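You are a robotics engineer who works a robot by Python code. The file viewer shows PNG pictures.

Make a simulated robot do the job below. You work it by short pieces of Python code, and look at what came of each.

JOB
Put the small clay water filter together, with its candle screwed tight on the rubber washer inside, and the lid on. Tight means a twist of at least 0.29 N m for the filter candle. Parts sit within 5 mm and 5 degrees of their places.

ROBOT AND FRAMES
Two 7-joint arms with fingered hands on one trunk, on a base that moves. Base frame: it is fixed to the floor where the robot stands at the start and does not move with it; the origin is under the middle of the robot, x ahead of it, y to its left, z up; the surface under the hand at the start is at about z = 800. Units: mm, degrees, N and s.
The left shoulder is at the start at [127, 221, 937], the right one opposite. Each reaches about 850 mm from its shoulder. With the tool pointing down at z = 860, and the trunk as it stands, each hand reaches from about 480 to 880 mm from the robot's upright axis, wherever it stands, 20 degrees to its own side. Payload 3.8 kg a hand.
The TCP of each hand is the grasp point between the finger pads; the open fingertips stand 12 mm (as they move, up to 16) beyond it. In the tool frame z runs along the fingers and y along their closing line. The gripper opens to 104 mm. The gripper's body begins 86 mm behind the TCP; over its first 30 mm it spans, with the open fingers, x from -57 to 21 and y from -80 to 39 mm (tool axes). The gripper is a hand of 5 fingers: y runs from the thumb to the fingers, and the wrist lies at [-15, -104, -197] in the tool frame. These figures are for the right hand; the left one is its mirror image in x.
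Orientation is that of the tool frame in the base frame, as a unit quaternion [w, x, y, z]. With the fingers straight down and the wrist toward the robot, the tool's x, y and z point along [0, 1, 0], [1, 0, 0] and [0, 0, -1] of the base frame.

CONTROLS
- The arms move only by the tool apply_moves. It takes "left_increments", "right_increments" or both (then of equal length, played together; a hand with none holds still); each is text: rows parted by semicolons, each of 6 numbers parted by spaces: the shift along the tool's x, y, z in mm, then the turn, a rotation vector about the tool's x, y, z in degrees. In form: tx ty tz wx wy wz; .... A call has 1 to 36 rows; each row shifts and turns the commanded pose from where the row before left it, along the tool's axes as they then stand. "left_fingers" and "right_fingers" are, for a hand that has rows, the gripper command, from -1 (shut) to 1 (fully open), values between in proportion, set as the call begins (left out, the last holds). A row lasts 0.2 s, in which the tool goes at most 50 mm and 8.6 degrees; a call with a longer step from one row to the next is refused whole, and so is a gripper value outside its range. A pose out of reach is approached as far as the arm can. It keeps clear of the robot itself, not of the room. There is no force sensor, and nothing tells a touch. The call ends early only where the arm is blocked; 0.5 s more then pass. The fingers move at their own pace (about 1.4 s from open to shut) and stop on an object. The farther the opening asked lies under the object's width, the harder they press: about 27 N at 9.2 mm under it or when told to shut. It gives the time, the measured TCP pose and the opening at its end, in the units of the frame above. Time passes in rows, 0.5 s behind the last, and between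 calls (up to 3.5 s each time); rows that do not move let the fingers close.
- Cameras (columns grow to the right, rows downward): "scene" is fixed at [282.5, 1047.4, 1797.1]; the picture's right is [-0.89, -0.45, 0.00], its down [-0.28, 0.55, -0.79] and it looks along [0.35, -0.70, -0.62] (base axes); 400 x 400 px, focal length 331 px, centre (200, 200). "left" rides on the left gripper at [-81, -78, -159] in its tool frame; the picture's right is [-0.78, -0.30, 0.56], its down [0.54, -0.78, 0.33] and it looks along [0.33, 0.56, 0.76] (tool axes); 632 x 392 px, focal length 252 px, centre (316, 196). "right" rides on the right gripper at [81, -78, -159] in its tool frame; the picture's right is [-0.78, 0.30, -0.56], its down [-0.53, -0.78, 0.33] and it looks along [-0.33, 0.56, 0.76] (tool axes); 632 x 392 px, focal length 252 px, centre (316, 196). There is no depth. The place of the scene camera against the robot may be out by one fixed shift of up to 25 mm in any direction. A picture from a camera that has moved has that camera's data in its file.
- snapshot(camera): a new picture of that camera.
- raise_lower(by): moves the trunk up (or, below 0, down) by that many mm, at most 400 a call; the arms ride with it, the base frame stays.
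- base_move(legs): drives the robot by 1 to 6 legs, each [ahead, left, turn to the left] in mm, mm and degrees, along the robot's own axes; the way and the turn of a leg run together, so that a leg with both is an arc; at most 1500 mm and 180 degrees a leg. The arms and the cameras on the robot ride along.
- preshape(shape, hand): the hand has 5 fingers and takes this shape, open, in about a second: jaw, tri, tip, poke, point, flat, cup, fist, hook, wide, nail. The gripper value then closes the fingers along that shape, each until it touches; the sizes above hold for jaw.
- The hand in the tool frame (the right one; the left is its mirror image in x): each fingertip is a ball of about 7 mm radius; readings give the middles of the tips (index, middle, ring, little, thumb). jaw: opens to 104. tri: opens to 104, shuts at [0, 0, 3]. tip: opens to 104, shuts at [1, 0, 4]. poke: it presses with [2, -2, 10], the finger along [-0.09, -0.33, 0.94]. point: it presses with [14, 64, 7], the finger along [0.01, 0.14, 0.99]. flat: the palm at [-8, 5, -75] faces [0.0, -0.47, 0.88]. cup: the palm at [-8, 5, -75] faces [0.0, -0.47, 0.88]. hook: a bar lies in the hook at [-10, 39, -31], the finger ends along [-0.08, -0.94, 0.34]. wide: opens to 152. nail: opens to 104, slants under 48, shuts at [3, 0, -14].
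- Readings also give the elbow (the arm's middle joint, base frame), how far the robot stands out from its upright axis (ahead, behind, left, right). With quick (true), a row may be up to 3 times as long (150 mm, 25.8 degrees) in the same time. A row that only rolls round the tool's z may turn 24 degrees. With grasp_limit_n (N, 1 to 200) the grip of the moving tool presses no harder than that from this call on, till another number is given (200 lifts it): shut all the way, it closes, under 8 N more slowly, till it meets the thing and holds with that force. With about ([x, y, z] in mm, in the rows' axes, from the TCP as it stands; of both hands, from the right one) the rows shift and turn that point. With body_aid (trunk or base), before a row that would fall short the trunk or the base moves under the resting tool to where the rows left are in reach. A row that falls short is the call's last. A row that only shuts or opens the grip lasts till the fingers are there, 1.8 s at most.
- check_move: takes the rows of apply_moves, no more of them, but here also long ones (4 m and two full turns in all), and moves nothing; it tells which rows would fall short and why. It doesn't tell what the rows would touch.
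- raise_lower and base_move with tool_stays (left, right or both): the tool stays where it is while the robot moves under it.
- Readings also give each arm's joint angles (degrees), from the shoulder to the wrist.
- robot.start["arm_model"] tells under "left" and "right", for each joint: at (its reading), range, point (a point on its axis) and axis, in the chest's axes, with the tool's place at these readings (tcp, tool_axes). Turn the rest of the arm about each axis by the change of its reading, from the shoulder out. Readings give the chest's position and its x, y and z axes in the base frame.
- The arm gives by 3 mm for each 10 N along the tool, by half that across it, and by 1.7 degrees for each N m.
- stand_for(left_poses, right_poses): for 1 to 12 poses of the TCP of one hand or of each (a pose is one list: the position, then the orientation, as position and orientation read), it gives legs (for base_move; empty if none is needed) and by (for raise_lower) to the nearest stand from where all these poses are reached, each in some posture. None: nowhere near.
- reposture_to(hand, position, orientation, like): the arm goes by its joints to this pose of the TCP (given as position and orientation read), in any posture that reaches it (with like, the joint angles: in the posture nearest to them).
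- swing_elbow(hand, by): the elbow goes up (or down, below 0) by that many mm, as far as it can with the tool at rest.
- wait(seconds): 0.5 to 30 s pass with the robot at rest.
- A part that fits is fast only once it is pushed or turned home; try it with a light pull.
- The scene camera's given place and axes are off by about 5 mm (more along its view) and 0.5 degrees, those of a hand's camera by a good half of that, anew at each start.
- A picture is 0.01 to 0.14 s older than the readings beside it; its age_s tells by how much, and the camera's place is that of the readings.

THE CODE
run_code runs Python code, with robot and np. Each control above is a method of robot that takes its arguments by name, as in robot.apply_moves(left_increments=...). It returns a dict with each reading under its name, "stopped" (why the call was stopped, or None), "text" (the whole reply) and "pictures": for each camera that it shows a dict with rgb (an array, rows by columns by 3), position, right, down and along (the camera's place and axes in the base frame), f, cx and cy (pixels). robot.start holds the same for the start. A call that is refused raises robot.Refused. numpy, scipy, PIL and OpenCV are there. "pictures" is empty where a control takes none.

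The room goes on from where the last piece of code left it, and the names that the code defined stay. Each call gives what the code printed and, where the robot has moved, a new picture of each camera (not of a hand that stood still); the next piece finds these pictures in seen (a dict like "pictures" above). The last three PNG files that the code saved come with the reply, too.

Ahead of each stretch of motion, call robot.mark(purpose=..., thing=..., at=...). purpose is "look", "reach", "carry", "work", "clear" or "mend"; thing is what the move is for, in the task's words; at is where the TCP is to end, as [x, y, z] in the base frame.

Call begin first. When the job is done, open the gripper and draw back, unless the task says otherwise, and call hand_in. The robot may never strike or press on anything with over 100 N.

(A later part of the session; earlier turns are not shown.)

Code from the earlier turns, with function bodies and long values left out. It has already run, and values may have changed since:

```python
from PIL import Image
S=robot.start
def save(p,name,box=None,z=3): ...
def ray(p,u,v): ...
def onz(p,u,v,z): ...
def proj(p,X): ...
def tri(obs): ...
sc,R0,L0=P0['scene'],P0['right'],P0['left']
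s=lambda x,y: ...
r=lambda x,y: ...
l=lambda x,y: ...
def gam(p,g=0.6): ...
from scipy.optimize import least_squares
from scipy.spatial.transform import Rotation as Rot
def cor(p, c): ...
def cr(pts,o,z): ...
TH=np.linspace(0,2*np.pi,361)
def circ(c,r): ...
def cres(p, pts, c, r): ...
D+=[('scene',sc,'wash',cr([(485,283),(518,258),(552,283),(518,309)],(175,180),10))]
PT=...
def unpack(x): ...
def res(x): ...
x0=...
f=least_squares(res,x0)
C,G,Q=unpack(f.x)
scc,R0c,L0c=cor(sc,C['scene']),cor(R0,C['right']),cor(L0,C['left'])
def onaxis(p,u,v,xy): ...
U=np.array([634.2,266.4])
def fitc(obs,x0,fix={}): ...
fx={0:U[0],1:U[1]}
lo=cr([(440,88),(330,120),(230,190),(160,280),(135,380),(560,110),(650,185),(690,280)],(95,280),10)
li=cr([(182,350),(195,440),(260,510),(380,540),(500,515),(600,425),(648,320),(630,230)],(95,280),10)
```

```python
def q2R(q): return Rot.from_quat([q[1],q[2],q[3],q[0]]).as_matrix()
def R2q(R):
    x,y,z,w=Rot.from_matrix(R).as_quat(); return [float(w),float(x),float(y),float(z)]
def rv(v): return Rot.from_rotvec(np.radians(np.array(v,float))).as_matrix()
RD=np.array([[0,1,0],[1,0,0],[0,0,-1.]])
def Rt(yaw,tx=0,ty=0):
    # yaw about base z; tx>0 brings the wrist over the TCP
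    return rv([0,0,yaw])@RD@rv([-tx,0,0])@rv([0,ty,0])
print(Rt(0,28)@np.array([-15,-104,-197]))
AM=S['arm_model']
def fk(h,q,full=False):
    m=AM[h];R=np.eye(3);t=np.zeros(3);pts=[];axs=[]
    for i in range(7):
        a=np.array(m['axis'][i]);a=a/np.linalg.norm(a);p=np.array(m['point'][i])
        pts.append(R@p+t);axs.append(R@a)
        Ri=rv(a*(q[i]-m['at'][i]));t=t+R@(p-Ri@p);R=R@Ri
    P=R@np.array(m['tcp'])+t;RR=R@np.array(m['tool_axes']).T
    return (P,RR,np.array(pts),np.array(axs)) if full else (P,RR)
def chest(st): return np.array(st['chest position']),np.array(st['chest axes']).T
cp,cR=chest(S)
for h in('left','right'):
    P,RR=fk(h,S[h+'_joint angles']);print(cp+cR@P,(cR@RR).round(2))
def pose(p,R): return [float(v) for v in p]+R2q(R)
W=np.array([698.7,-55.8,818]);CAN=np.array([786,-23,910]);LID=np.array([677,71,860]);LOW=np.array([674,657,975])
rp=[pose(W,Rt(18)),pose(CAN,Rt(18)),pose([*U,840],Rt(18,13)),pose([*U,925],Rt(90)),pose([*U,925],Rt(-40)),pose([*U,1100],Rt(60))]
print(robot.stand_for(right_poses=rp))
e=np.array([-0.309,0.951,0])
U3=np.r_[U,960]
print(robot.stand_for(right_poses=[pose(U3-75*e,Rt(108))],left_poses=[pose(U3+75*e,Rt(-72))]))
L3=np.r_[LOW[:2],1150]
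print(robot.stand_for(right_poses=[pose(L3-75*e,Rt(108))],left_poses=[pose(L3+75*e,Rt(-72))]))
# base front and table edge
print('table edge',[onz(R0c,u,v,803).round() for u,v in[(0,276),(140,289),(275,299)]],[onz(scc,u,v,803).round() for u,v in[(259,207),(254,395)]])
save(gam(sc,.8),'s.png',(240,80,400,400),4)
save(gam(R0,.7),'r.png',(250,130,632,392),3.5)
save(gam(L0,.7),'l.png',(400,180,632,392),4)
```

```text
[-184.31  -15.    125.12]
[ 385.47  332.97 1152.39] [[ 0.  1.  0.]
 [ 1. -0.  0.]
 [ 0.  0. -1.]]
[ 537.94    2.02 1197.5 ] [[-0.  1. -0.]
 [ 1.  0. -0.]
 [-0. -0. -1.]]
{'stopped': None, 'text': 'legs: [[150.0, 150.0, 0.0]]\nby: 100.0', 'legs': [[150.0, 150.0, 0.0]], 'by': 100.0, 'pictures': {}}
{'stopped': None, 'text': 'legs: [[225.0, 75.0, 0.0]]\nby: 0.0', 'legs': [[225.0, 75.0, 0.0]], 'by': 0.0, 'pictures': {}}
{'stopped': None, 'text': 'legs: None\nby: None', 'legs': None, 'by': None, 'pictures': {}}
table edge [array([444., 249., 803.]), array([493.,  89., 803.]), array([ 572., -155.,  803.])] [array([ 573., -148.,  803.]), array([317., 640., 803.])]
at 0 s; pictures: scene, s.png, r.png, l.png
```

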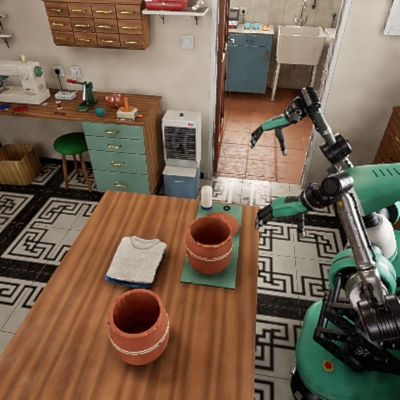

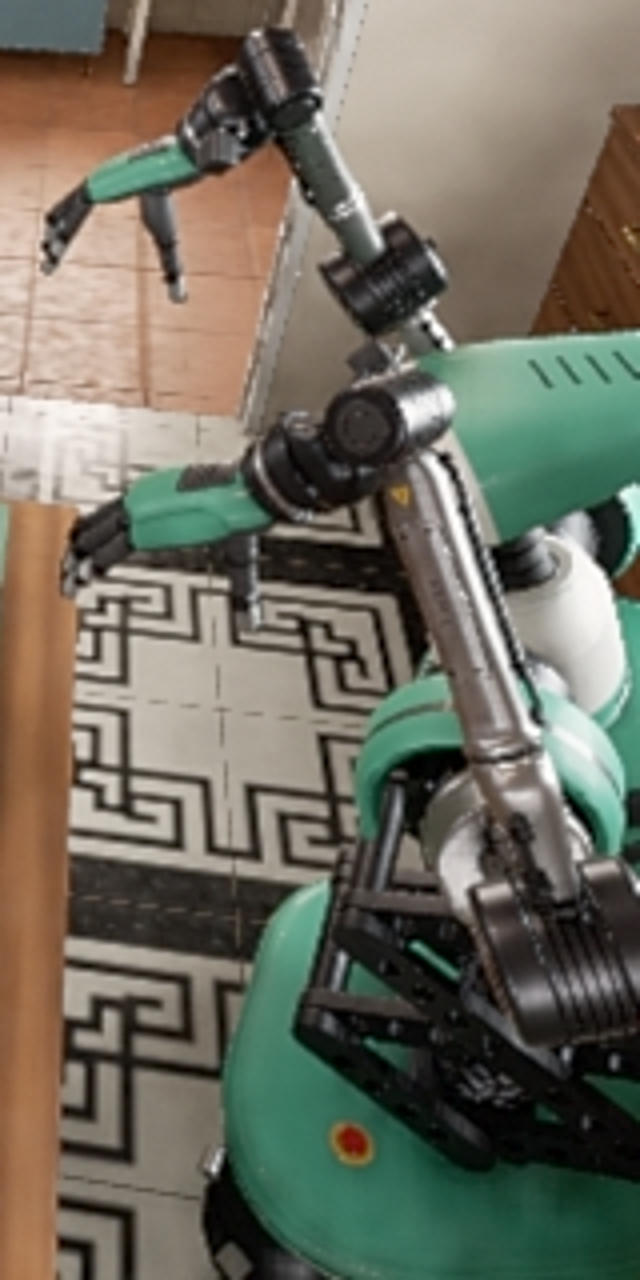

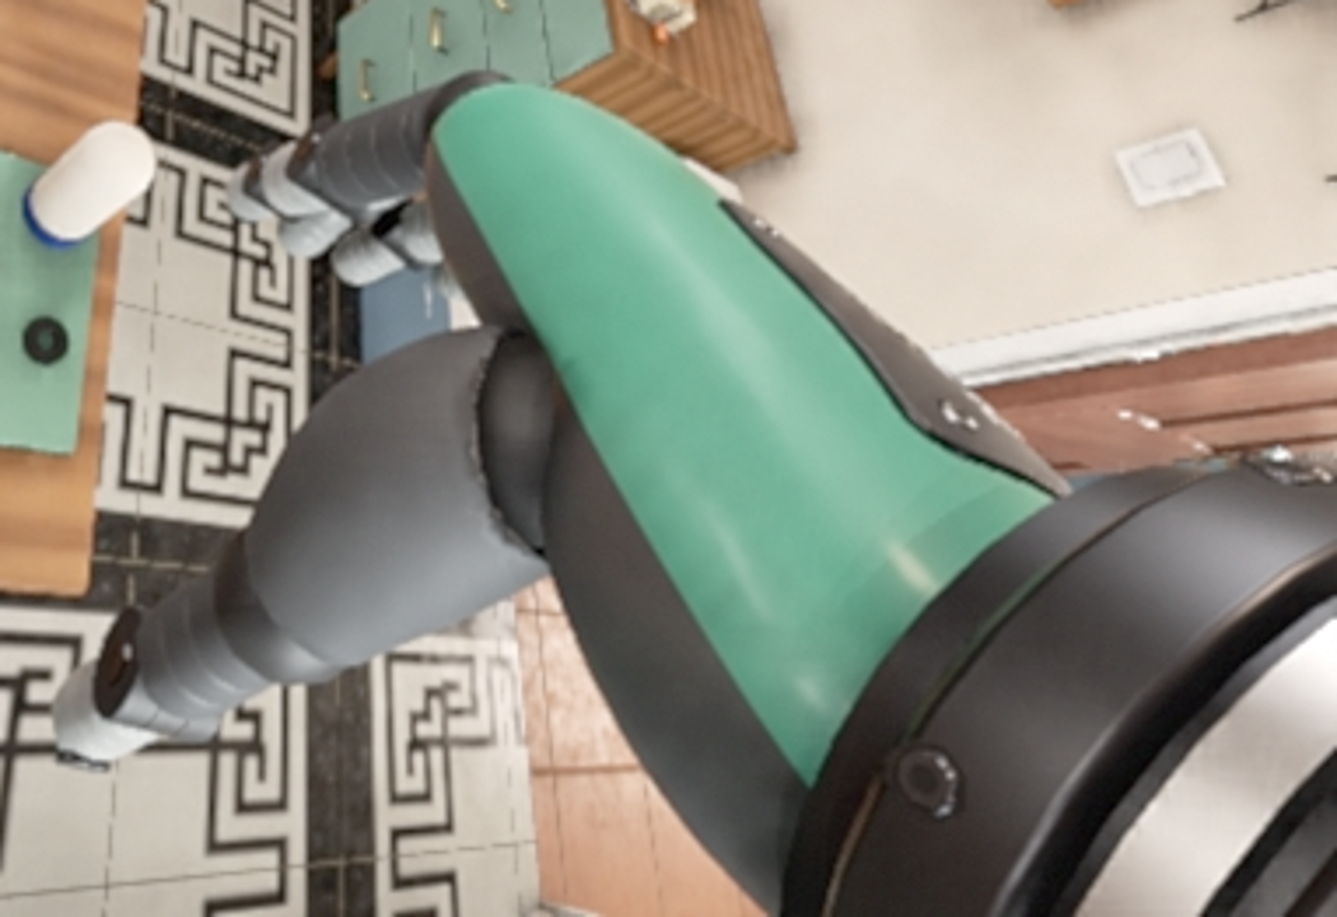

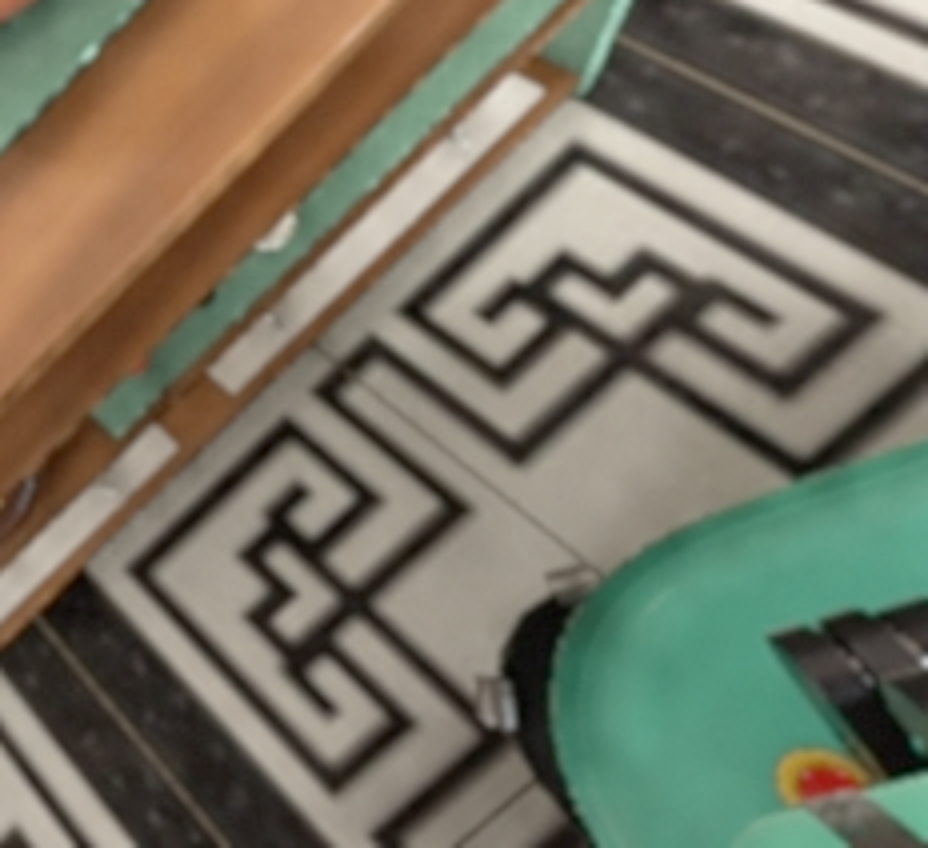

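```python
def Rt(yaw,tx=0,ty=0):
    return rv([0,0,yaw])@RD@rv([tx,0,0])@rv([0,ty,0])
print(Rt(0,28)@np.array([-15,-104,-197]))
print('wheel',tri([(scc,240+212/4,80+1165/4),(L0c,400+495/4,180+703/4)]))
print('estop',tri([(scc,240+352/4,80+1143/4),(L0c,400+822/4,180+780/4)]))
print('shelf foot',onz(L0c,400+585/4,180+95/4,0))
from PIL import ImageDraw
def show(p,name,box,z,polys=(),pts=(),g=1.0):
    im=Image.fromarray(gam(p,g)['rgb']).crop(box);im=im.resize((int(im.width*z),int(im.height*z)),Image.BICUBIC)
    d=ImageDraw.Draw(im)
    for P,col in polys:
        uv=(proj(p,P)-box[:2])*z; d.line([tuple(a) for a in uv],fill=col,width=1)
    for P,col in pts:
        u,v=(proj(p,P)-box[:2])*z; d.line([(u-6,v),(u+6,v)],fill=col);d.line([(u,v-6),(u,v+6)],fill=col)
    im.save(name)
def tool(st,h): return np.array(st[h+'_position']),q2R(st[h+'_orientation'])
p,R=tool(S,'right')
def grid(p,R,x):
    o=[]
    for y in range(-140,81,20): o.append((p+np.array([[x,y,-220],[x,y,20]])@R.T,'red' if y==0 else 'yellow'))
    for z in range(-220,21,20): o.append((p+np.array([[x,-140,z],[x,80,z]])@R.T,'red' if z==0 else 'yellow'))
    return o
show(scc,'s.png',(242,80,332,162),12,grid(p,R,0),[(p+R@np.array(t),'cyan') for t in S['right_fingertips']]+[(p+R@np.array([81,-78,-159]),'magenta'),(p+R@np.array([-15,-104,-197]),'white')],.7)
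show(R0c,'r.png',(250,130,632,392),3.5,[(p+np.array([[0,y,-180],[0,y,20]])@R.T,'red' if y==0 else 'yellow') for y in range(-100,81,20)]+[(p+np.array([[0,-100,z],[0,80,z]])@R.T,'red' if z==0 else 'yellow') for z in range(-180,21,20)],[(p+R@np.array(t),'cyan') for t in S['right_fingertips']],.7)
p,R=tool(S,'left')
show(scc,'l.png',(250,165,360,245),10,grid(p,R,15),[(p+R@np.array(t),'cyan') for t in S['left_fingertips']]+[(p+R@np.array([-81,-78,-159]),'magenta'),(p+R@np.array([15,-104,-197]),'white')],.7)
```

```text
[  0.66 -15.   222.77]
wheel (array([199. , 280.9, 345.2]), [array([5. , 1.2]), array([-6.9, -8. ])])
estop (array([ 80.2, 140.6, 254.2]), [array([-0.4, -0.1]), array([0.8, 0.7])])
shelf foot [ 564.8  -114.19    0.  ]
at 0 s; pictures: s.png, r.png, l.png
```

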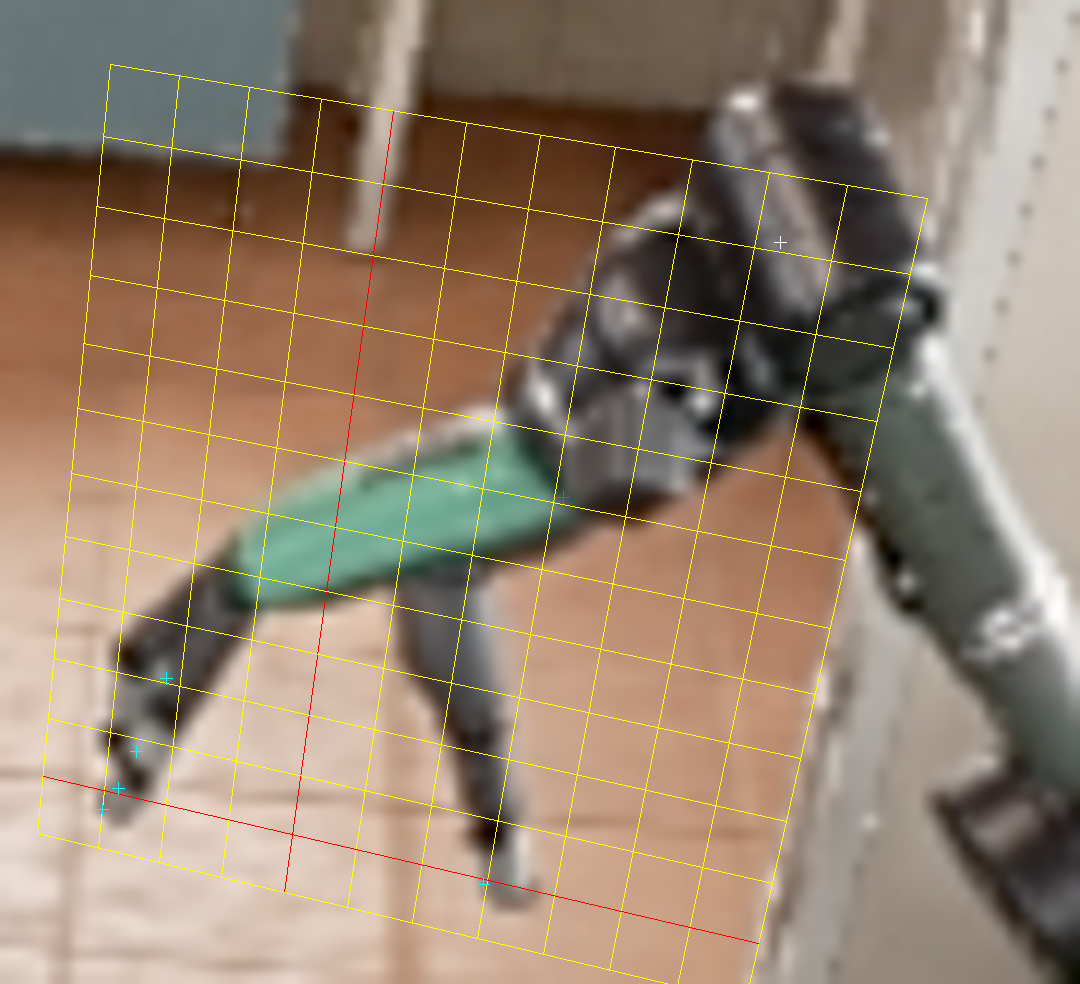

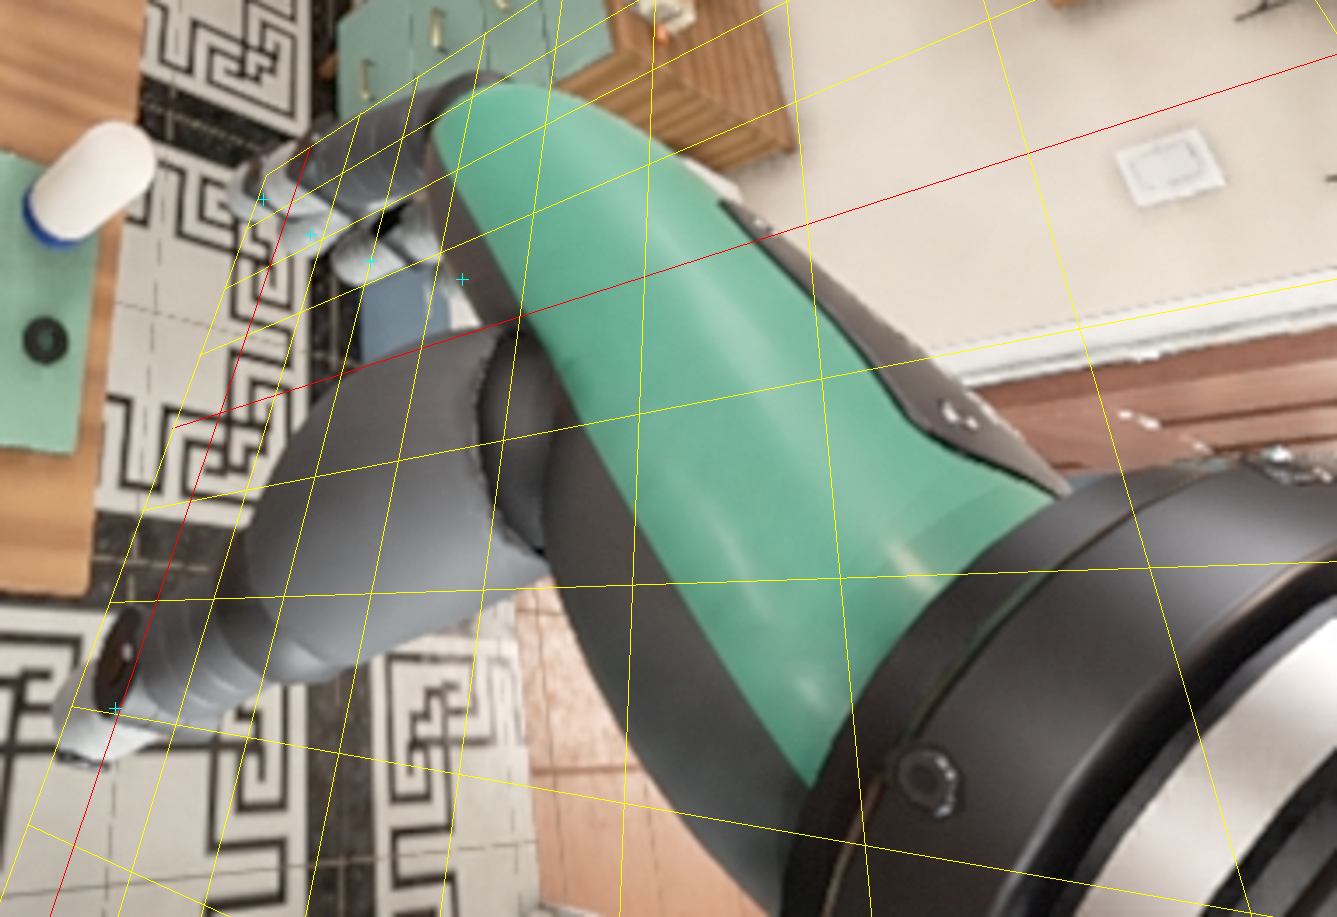

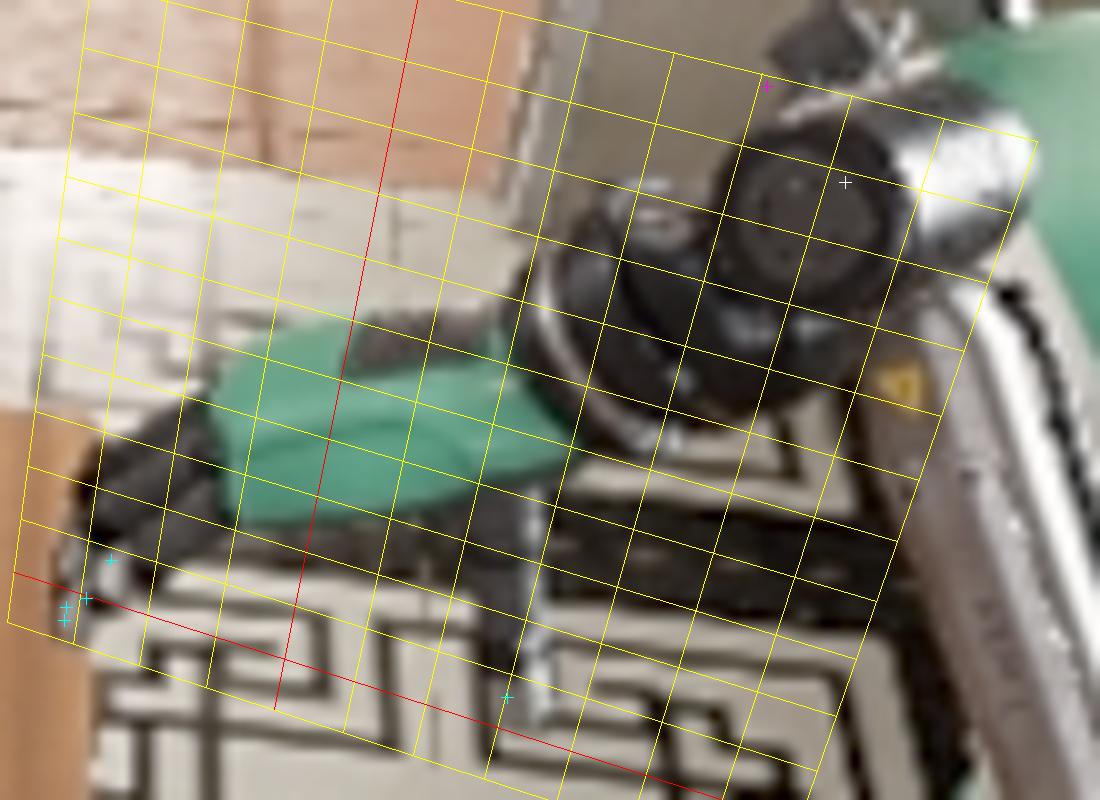

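```python
def ik(h,P,R,cp,cR,q0,w=0.0,iters=60):
    rng=np.array(AM[h]['range']);Pc=cR.T@(np.array(P)-cp);Rc=cR.T@R
    q=np.array(q0,float);mid=rng.mean(1);half=(rng[:,1]-rng[:,0])/2
    for it in range(iters):
        p,RR,pts,axs=fk(h,q,True)
        e=np.r_[(Pc-p)/300,Rot.from_matrix(Rc@RR.T).as_rotvec()]
        J=np.vstack([np.cross(axs,p-pts).T/300,axs.T])
        Jp=J.T@np.linalg.inv(J@J.T+1e-3*np.eye(6))
        g=-((q-mid)/half)**3*w
        dq=np.degrees(Jp@e+(np.eye(7)-np.linalg.pinv(J)@J)@g)
        dq*=min(1,20/max(1e-9,np.abs(dq).max()))
        q=np.clip(q+dq,rng[:,0],rng[:,1])
        if np.abs(dq).max()<0.02:break
    p,RR,pts,axs=fk(h,q,True)
    err=np.linalg.norm(Pc-p)+5*np.degrees(np.linalg.norm(Rot.from_matrix(Rc@RR.T).as_rotvec()))
    return q,err,np.minimum(q-rng[:,0],rng[:,1]-q).min(),cp+cR@pts[3]
rs=np.random.RandomState(0)
def bestik(h,P,R,cp,cR,n=5):
    rng=np.array(AM[h]['range']);b=None
    for i in range(n):
        q0=rng.mean(1)+rs.uniform(-.6,.6,7)*(rng[:,1]-rng[:,0])/2
        r_=ik(h,P,R,cp,cR,q0,0.15,50)
        sc_=r_[2] if r_[1]<3 else -r_[1]
        if b is None or sc_>b[0]:b=(sc_,r_)
    return b
ea=np.array([.951,.309,0]);eb=np.array([-.309,.951,0])
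def stand(a,b,z,hd=18,cx=50,pitch=0): 
    Rz=rv([0,0,hd]);return a*ea+b*eb+Rz@np.array([cx,0,z]),Rz@rv([0,pitch,0])
import time;t0=time.time()
keys=[('right','wash',W,Rt(18)),('right','cand',CAN,Rt(18)),('right','in',[*U,840],Rt(40,15)),('right','s+110',[*U,925],Rt(128)),('right','s+60',[*U,925],Rt(78)),('right','s-20',[*U,925],Rt(-2)),('right','s-60',[*U,925],Rt(-42)),
 ('right','rim',U3-75*e,Rt(108)),('left','rim',U3+75*e,Rt(-72))]
for a,b,z in[(150,0,1100),(150,0,1200),(150,0,1300),(150,80,1200)]:
    cp,cR=stand(a,b,z);print(a,b,z,[(n,round(bestik(h,P,R,cp,cR,3)[0])) for h,n,P,R in keys])
keys2=[('right','rim',L3-75*e,Rt(108)),('left','rim',L3+75*e,Rt(-72)),('right','rim2',L3-75*e,Rt(108,-15)),('right','lid',np.r_[LOW[:2],1190],Rt(30))]
for a,b,z in[(160,416,1200),(160,416,1340),(160,330,1340)]:
    cp,cR=stand(a,b,z);print(a,b,z,[(n,round(bestik(h,P,R,cp,cR,3)[0])) for h,n,P,R in keys2])
print(time.time()-t0)
```

```text
150 0 1100 [('wash', 15), ('cand', 33), ('in', 22), ('s+110', 38), ('s+60', 40), ('s-20', 9), ('s-60', -152), ('rim', 34), ('rim', 27)]
150 0 1200 [('wash', 24), ('cand', 36), ('in', 38), ('s+110', 41), ('s+60', -7), ('s-20', 7), ('s-60', -48), ('rim', 40), ('rim', 43)]
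150 0 1300 [('wash', 38), ('cand', 44), ('in', 31), ('s+110', 37), ('s+60', 44), ('s-20', 19), ('s-60', 13), ('rim', 42), ('rim', 52)]
150 80 1200 [('wash', 22), ('cand', 40), ('in', 27), ('s+110', 31), ('s+60', 39), ('s-20', 9), ('s-60', -17), ('rim', 42), ('rim', -39)]
160 416 1200 [('rim', -7), ('rim', -7), ('rim2', 19), ('lid', 32)]
160 416 1340 [('rim', 31), ('rim', 31), ('rim2', 28), ('lid', 38)]
160 330 1340 [('rim', 11), ('rim', 31), ('rim2', 26), ('lid', 26)]
7.11571478843689
at 0 s; pictures: none, as the robot has not moved
```

```python
robot.mark(purpose="reach",thing="rubber washer",at=[699,-56,818])
st=robot.raise_lower(by=330,tool_stays='both')
print(st['text'])
```

```text
clock: 5.6
left_position: [384.8, 333.9, 1150.3]
left_orientation: [0.0, 0.707, 0.707, 0.0]
left_finger_gap: 103.8
left_shape: jaw
left_fingertips: [[-6.2, 57.5, 3.4], [10.9, 59.1, 4.9], [28.2, 60.1, -0.4], [42.9, 56.5, -18.7], [-0.1, -59.5, 2.1]]
left_joint angles: [0.7, 57.1, 21.1, 134.0, 57.6, -93.9, 26.3]
left_elbow: [42.1, 469.5, 1162.9]
right_position: [539.0, 3.0, 1197.0]
right_orientation: [0.0, 0.707, 0.707, -0.001]
right_finger_gap: 103.5
right_shape: jaw
right_fingertips: [[6.5, 57.9, 2.6], [-10.5, 58.8, 4.2], [-27.9, 59.6, -0.2], [-43.3, 57.1, -18.7], [0.2, -59.1, 1.7]]
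right_joint angles: [98.9, 22.7, -85.8, 91.4, -116.9, 83.6, -110.8]
right_elbow: [291.2, -308.8, 1350.2]
trunk travel left (down, up): [-380.0, 76.0]
robot x, y, heading: [-0.7, -3.9, 0.1]
stands out: [615.0, 325.0, 551.0, 371.0]
chest position: [-25.6, 0.3, 1309.5]
chest axes: [[0.9999, 0.0, -0.0169], [0.0, 1.0, -0.0001], [0.0169, 0.0001, 0.9999]]
at 6 s; pictures: scene
```

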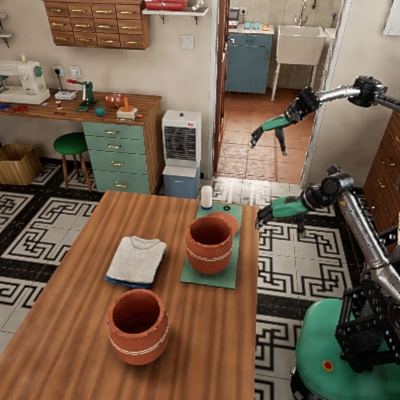

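```python
for z in(60,100,150,200): print(z,[onz(L0c,400+u/4,180+v/4,z).round() for u,v in[(478,700),(503,660),(552,575),(650,545),(800,478),(920,440)]],[onz(scc,240+u/4,80+v/4,z).round() for u,v in[(203,1170),(225,1080),(262,930)]])
for a,b in[(160,0),(160,60),(180,30)]:
    cp,cR=stand(a,b,1309,18,-25.6,1);print(a,b,[(n,round(bestik(h,P,R,cp,cR,4)[0])) for h,n,P,R in keys])
for ty in(20,30):
  keys2=[('right','rim',L3-75*e,Rt(108,0,-ty)),('left','rim',L3+75*e,Rt(-72,0,ty)),('right','lid',np.r_[LOW[:2],1190],Rt(30))]
  print(Rt(108,0,-ty)@[-15,-104,-197],Rt(-72,0,ty)@[15,-104,-197])
  for a,b in[(160,416),(180,416),(180,330)]:
    cp,cR=stand(a,b,1309,18,-25.6,1);print(a,b,[(n,round(bestik(h,P,R,cp,cR,4)[0])) for h,n,P,R in keys2])
```

```text
60 [array([147., 296.,  60.]), array([167., 260.,  60.]), array([212., 187.,  60.]), array([209., 110.,  60.]), array([218.,  -8.,  60.]), array([216., -89.,  60.])] [array([217., 146.,  60.]), array([221.,  17.,  60.]), array([ 229., -235.,   60.])]
100 [array([152., 295., 100.]), array([172., 260., 100.]), array([215., 189., 100.]), array([212., 115., 100.]), array([221.,   0., 100.]), array([218., -78., 100.])] [array([218., 167., 100.]), array([222.,  40., 100.]), array([ 230., -205.,  100.])]
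150 [array([158., 293., 150.]), array([177., 259., 150.]), array([219., 191., 150.]), array([216., 120., 150.]), array([224.,  10., 150.]), array([222., -64., 150.])] [array([220., 193., 150.]), array([224.,  70., 150.]), array([ 231., -168.,  150.])]
200 [array([164., 291., 200.]), array([183., 259., 200.]), array([222., 194., 200.]), array([220., 126., 200.]), array([228.,  21., 200.]), array([226., -51., 200.])] [array([221., 219., 200.]), array([225., 100., 200.]), array([ 233., -131.,  200.])]
160 0 [('wash', 52), ('cand', 59), ('in', 23), ('s+110', 17), ('s+60', 34), ('s-20', 24), ('s-60', 6), ('rim', 42), ('rim', 53)]
160 60 [('wash', 56), ('cand', 55), ('in', 36), ('s+110', 31), ('s+60', 49), ('s-20', 32), ('s-60', 14), ('rim', 41), ('rim', 52)]
180 30 [('wash', 43), ('cand', 58), ('in', 30), ('s+110', 32), ('s+60', 43), ('s-20', 25), ('s-60', 15), ('rim', 34), ('rim', 36)]
[ -18.54 -115.38  190.25] [-82.81  82.44 190.25]
160 416 [('rim', 22), ('rim', 22), ('lid', 23)]
180 416 [('rim', 41), ('rim', 35), ('lid', 30)]
180 330 [('rim', 28), ('rim', 34), ('lid', 9)]
[ -49.19 -125.33  178.11] [-113.46   72.49  178.11]
160 416 [('rim', -82), ('rim', 45), ('lid', 24)]
180 416 [('rim', 50), ('rim', 48), ('lid', 30)]
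180 330 [('rim', 39), ('rim', 45), ('lid', 9)]
at 6 s; pictures: none, as the robot has not moved
```

```python
def leg_to(st,xy,hd):
    x,y,h=st['robot x, y, heading'];th=np.radians(hd-h)
    d=(rv([0,0,-h])@np.array([xy[0]-x,xy[1]-y,0]))[:2]
    if abs(th)>1e-3:
        V=np.array([[np.sin(th),-(1-np.cos(th))],[1-np.cos(th),np.sin(th)]])/th; d=np.linalg.solve(V,d)
    return [float(d[0]),float(d[1]),float(hd-h)]
lg=leg_to(st,(165*ea+40*eb)[:2],18);print(lg)
st=robot.base_move(legs=[lg]);print(st['text'],st['pictures'].keys())
```

```text
[158.70818955874918, 69.2012228975115, 17.9]
clock: 7.7
left_position: [410.9, 523.5, 1152.8]
left_orientation: [0.0, 0.59, 0.808, 0.0]
left_finger_gap: 103.8
left_shape: jaw
left_fingertips: [[-6.2, 57.5, 3.4], [10.9, 59.1, 4.9], [28.2, 60.1, -0.4], [42.9, 56.5, -18.7], [-0.1, -59.5, 2.1]]
left_joint angles: [0.9, 57.2, 21.1, 134.0, 57.7, -93.9, 26.3]
left_elbow: [42.0, 550.9, 1161.3]
right_position: [657.4, 254.7, 1197.7]
right_orientation: [-0.002, 0.589, 0.808, 0.0]
right_finger_gap: 103.5
right_shape: jaw
right_fingertips: [[6.5, 57.9, 2.6], [-10.5, 58.8, 4.2], [-27.9, 59.6, -0.2], [-43.3, 57.1, -18.7], [0.2, -59.1, 1.7]]
right_joint angles: [99.0, 22.7, -85.8, 91.3, -116.9, 83.6, -110.8]
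right_elbow: [519.4, -113.1, 1349.3]
trunk travel left (down, up): [-380.0, 77.0]
robot x, y, heading: [144.8, 89.7, 17.9]
stands out: [613.0, 338.0, 550.0, 372.0]
chest position: [121.0, 79.3, 1308.9]
chest axes: [[0.9521, 0.3053, -0.0152], [-0.3053, 0.9522, 0.0009], [0.0148, 0.0038, 0.9999]] dict_keys([])
at 8 s; pictures: scene, right, left
```

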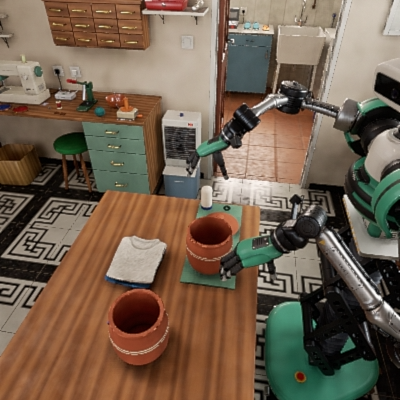

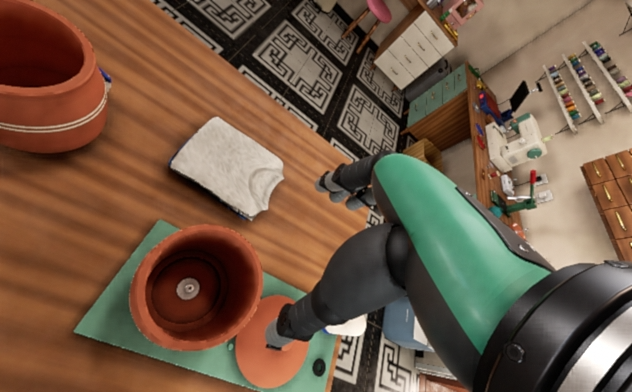

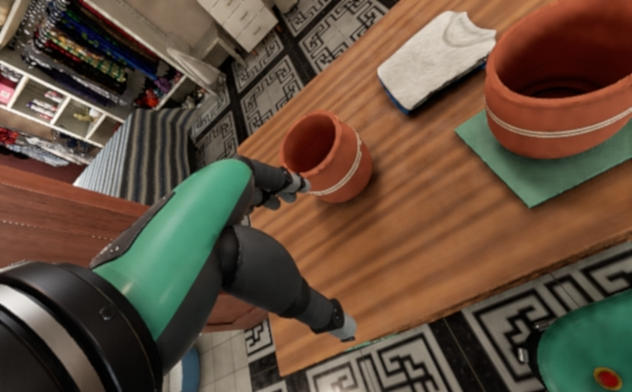

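```python
P1=dict(seen);R1,L1,s1=P1['right'],P1['left'],P1['scene']
save(gam(R1,.7),'r.png',(120,215,275,360),8)
save(gam(R1,.7),'r2.png',(0,0,130,160),7)
save(gam(L1,.7),'l.png',(270,100,380,210),9)
```

```text
at 8 s; pictures: r.png, r2.png, l.png
```

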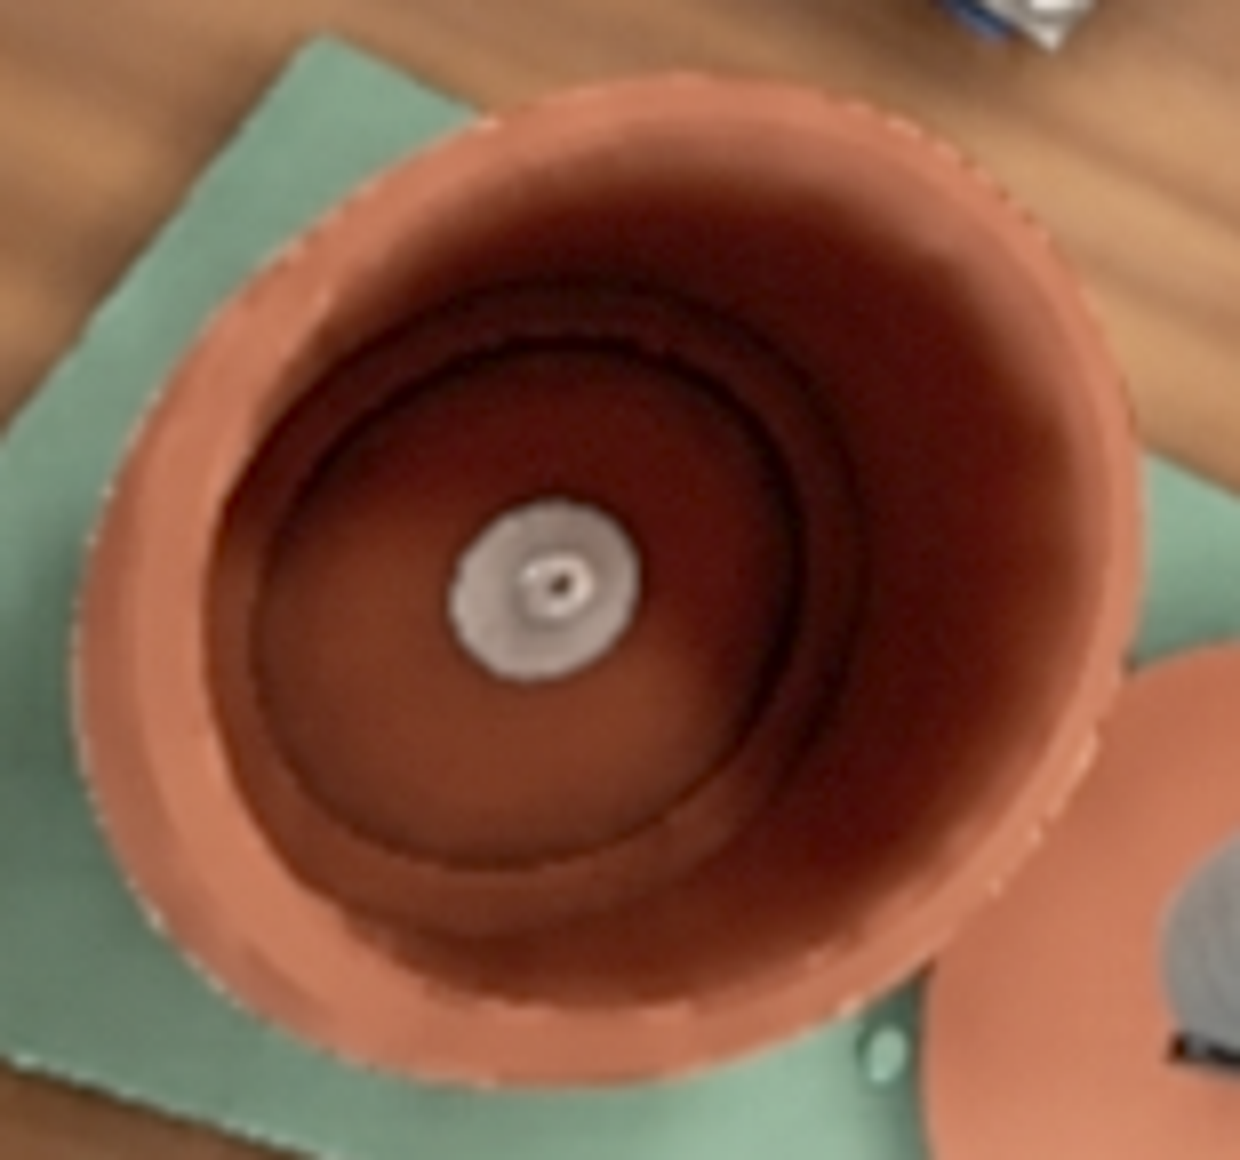

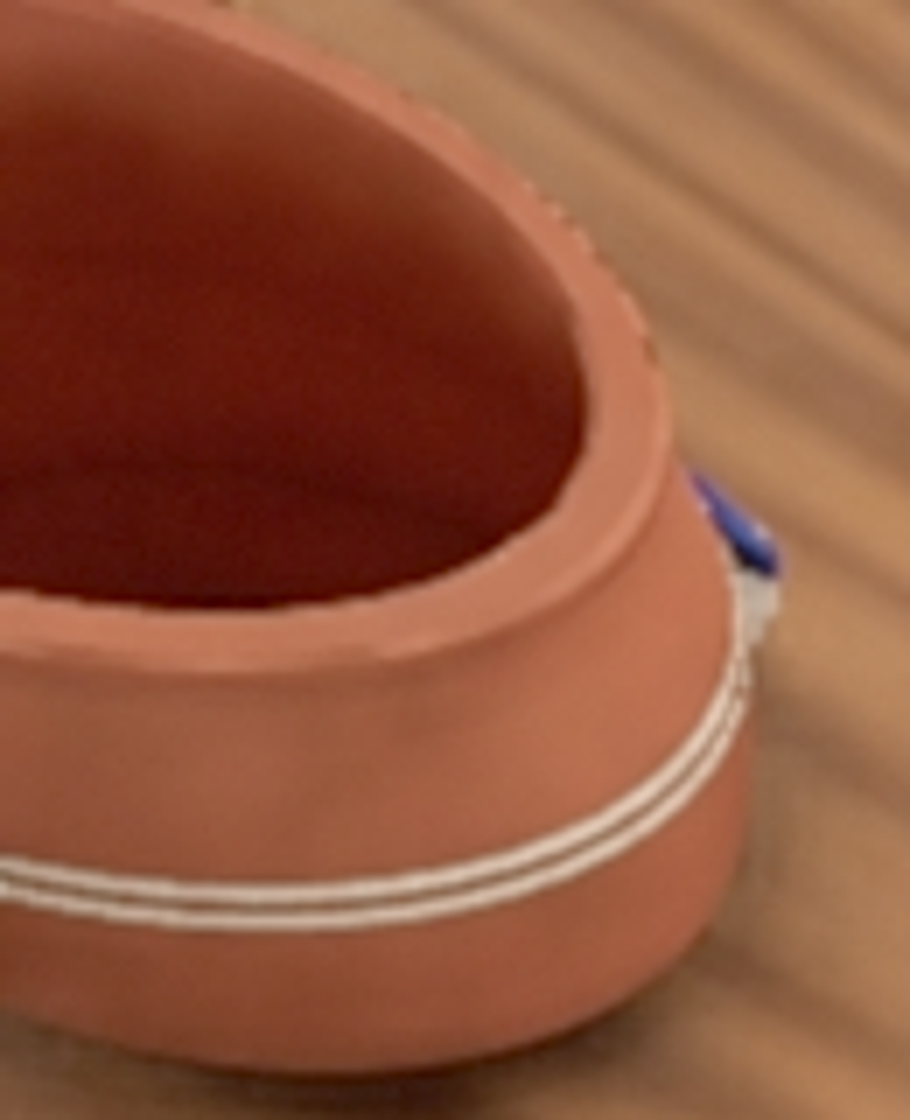

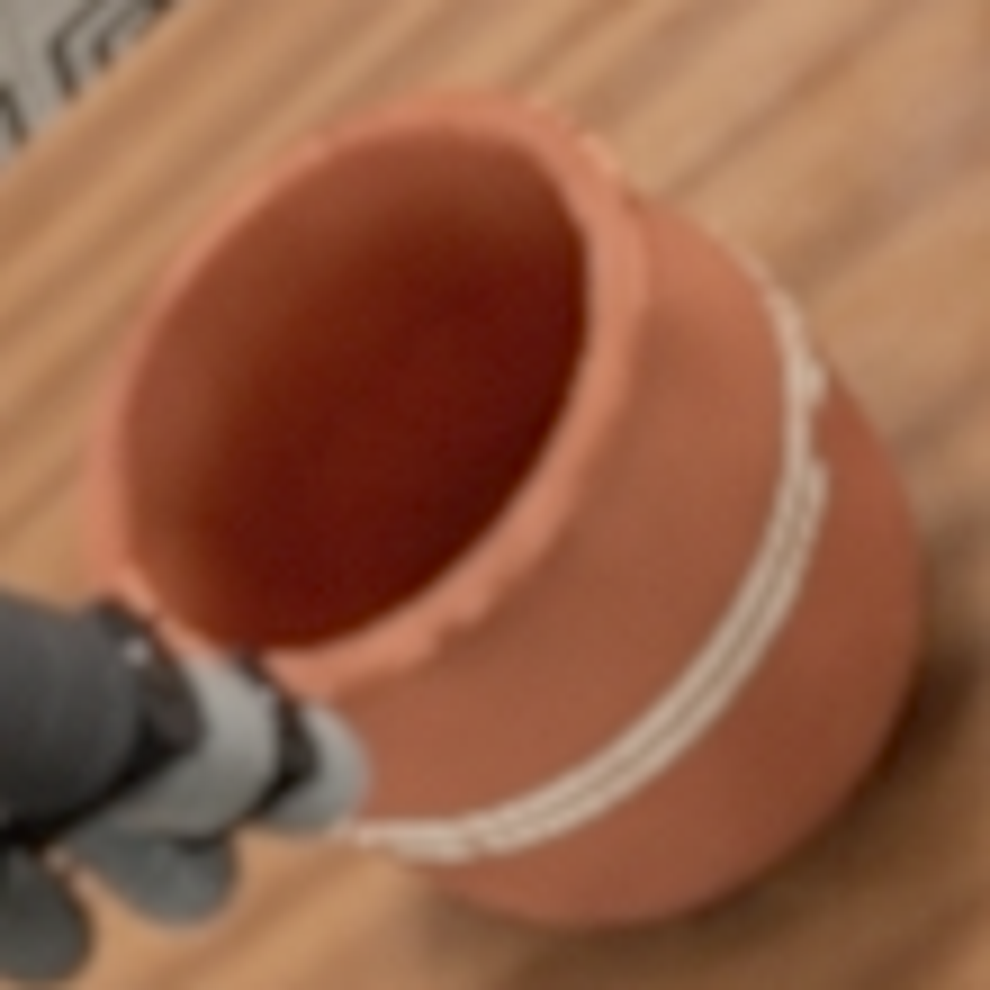

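```python
from scipy.ndimage import map_coordinates, gaussian_filter
PIC={'sc':('scene',sc),'R0':('right',R0),'L0':('left',L0),'R1':('right',R1),'L1':('left',L1)}
PAR=dict(Ux=634.2,Uy=266.4,Uz=977,Uro=78.7,Uri=70,seatz=826,seatr=18.6,studz=843,Ldx=677.7,Ldy=70.5,Ldz=824,Ldr=82,Wx=698.7,Wy=-55.8,Wz=816.4,Wr=16.5,
  Lx=674,Ly=657,Lz=975,Lro=76,Lri=64.5,matz=808,c1x=644,c1y=-108,c2x=498,c2y=337,c3x=687,c3y=399,pegx=614,pegy=135,pegz=822,knz=871,frz=826,frr=55.5)
CIR={'Uo':('Ux','Uy','Uz','Uro'),'Ui':('Ux','Uy','Uz','Uri'),'seat':('Ux','Uy','seatz','seatr'),'fr':('Ux','Uy','frz','frr'),'lid':('Ldx','Ldy','Ldz','Ldr'),'wash':('Wx','Wy','Wz','Wr'),'Lo':('Lx','Ly','Lz','Lro'),'Li':('Lx','Ly','Lz','Lri')}
PNT={'c1':('c1x','c1y','matz'),'c2':('c2x','c2y','matz'),'c3':('c3x','c3y','matz'),'peg':('pegx','pegy','pegz'),'knob':('Ldx','Ldy','knz'),'stud':('Ux','Uy','studz')}
nm={id(sc):'sc',id(R0):'R0',id(L0):'L0'}
OC=[[nm[id(p)],g,pts] for n,p,g,pts in D]
OP=[[nm[id(p)],k,(u,v)] for k,ob in PT[:5] for n,p,u,v in ob]
o1=(120,215)
OC+=[['R1','Uo',cr([(500,117),(680,73),(850,95),(1000,180),(1100,330),(1145,500),(1125,660),(900,980),(750,1060),(600,1090)],o1,8)],
 ['R1','Ui',cr([(255,430),(210,560),(205,680),(235,800),(310,900),(430,985),(560,1010)],o1,8)],
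 ['R1','seat',cr([(448,600),(475,535),(560,498),(620,520),(641,580),(610,650),(530,684),(470,660)],o1,8)],
 ['R1','fr',cr([(255,630),(320,460),(540,345),(720,390),(798,560),(720,770),(500,865),(320,800)],o1,8)],
 ['R0','seat',cr([(545,800),(570,762),(640,738),(700,752),(738,785)],(0,50),7)],
 ['R0','fr',cr([(330,750),(400,670),(500,620),(610,603),(750,630),(880,715)],(0,50),7)],
 ['sc','Lo',lo],['sc','Li',li],
 ['R1','Lo',cr([(240,8),(400,92),(550,205),(640,320)],(0,0),7)],
 ['R1','Li',cr([(5,592),(200,610),(400,590),(530,525),(585,420),(575,320)],(0,0),7)],
 ['L1','Lo',cr([(88,560),(88,440),(150,300),(280,165),(450,88),(550,108)],(270,100),9)],
 ['L1','Li',cr([(280,652),(380,622),(480,535),(560,415),(590,300),(570,205)],(270,100),9)]]
OP+=[['R1','stud',(120+562/8,215+582/8)],['R0','stud',(637/7,50+772/7)],['R1','c3',(120+325/8,215+30/8)],['R1','peg',(120+885/8,215+1052/8)]]
CAM={k:v.copy() for k,v in C.items()};DP={k:np.zeros(6) for k in PIC}
def cam(n): 
    c,p=PIC[n];return cor(p,CAM[c]+DP.get(n,0))
def ba(verbose=True,sig=0.4):
    ks=list(PAR);hp=[n for n in PIC if PIC[n][0]!='scene']
    def un(x):
        pa=dict(zip(ks,x));o=len(ks)
        cm={c:x[o+6*i:o+6*i+6] for i,c in enumerate(('scene','right','left'))};o+=18
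        dp={n:x[o+6*i:o+6*i+6] for i,n in enumerate(hp)}
        return pa,cm,dp
    p0=dict(PAR)
    def rs_(x,parts=False):
        pa,cm,dp=un(x);cs={n:cor(PIC[n][1],cm[PIC[n][0]]+dp.get(n,0)) for n in PIC};o=[]
        for n,g,pts in OC:
            v=[pa[k] for k in CIR[g]];o.append(cres(cs[n],pts,v[:3],v[3])/sig*min(1,np.sqrt(10/len(pts))))
        for n,g,uv in OP:o.append((proj(cs[n],[pa[k] for k in PNT[g]])-uv)/0.5)
        if parts:return o
        o+=[cm['scene']/[.5,.5,.5,14,14,14],cm['right']/[.3,.3,.3,3,3,3],cm['left']/[.3,.3,.3,3,3,3]]+[dp[n]/[.1,.1,.1,.5,.5,.5] for n in hp]
        o.append(np.array([(pa[k]-p0[k])/200 for k in ks]))
        return np.concatenate(o)
    x0=np.r_[[PAR[k] for k in ks],CAM['scene'],CAM['right'],CAM['left'],np.concatenate([DP.get(n,np.zeros(6)) for n in hp])]
    f=least_squares(rs_,x0,loss='soft_l1',f_scale=1.5,max_nfev=25)
    pa,cm,dp=un(f.x);PAR.update(pa);CAM.update(cm);DP.update(dp)
    sd=np.sqrt(np.diag(np.linalg.inv(f.jac.T@f.jac)))
    if verbose:
        print(', '.join(f'{k} {PAR[k]:.1f}±{sd[i]:.1f}' for i,k in enumerate(ks)));print(CAM)
        print([(a[0],a[1],round(float(np.sqrt(np.mean(r_**2))),1)) for a,r_ in zip(OC+OP,rs_(f.x,True)) if np.sqrt(np.mean(r_**2))>1.2])
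ba()
def cpoly(g):
    v=[PAR[k] for k in CIR[g]];return circ(v[:3],v[3])
show(cam('R1'),'r.png',(0,0,632,392),2.2,[(cpoly(g),'cyan') for g in CIR],[(np.array([PAR[k] for k in PNT[g]]),'yellow') for g in PNT])
show(cam('L1'),'l.png',(0,0,632,392),2.2,[(cpoly(g),'cyan') for g in CIR],[(np.array([PAR[k] for k in PNT[g]]),'yellow') for g in PNT])
```

```text
Ux 634.3±3.4, Uy 266.5±2.5, Uz 977.1±3.9, Uro 79.8±0.5, Uri 70.0±0.4, seatz 825.1±4.7, seatr 19.6±0.3, studz 847.1±4.8, Ldx 678.3±3.9, Ldy 70.6±3.0, Ldz 824.8±4.9, Ldr 82.3±0.6, Wx 699.9±4.2, Wy -56.3±3.6, Wz 816.7±5.2, Wr 16.6±0.3, Lx 677.2±3.7, Ly 654.4±3.3, Lz 968.2±4.1, Lro 77.6±0.7, Lri 66.0±0.6, matz 808.3±4.9, c1x 645.3±4.0, c1y -109.5±3.8, c2x 498.3±3.2, c2y 337.5±2.5, c3x 688.7±3.8, c3y 399.2±2.8, pegx 615.0±3.5, pegy 135.1±2.7, pegz 822.1±5.0, knz 867.6±4.8, frz 828.2±4.7, frr 55.4±0.4
{'scene': array([-0.02, -0.46, -0.08, 10.88,  6.59, -7.11]), 'right': array([ 0.26,  0.27, -0.02, -0.67, -1.85,  2.78]), 'left': array([-0.02, -0.07,  0.3 ,  2.08,  0.83, -7.7 ])}
[('R0', 'lid', 1.4), ('L0', 'lid', 1.3), ('R1', 'Uo', 1.2)]
at 8 s; pictures: r.png, l.png
```

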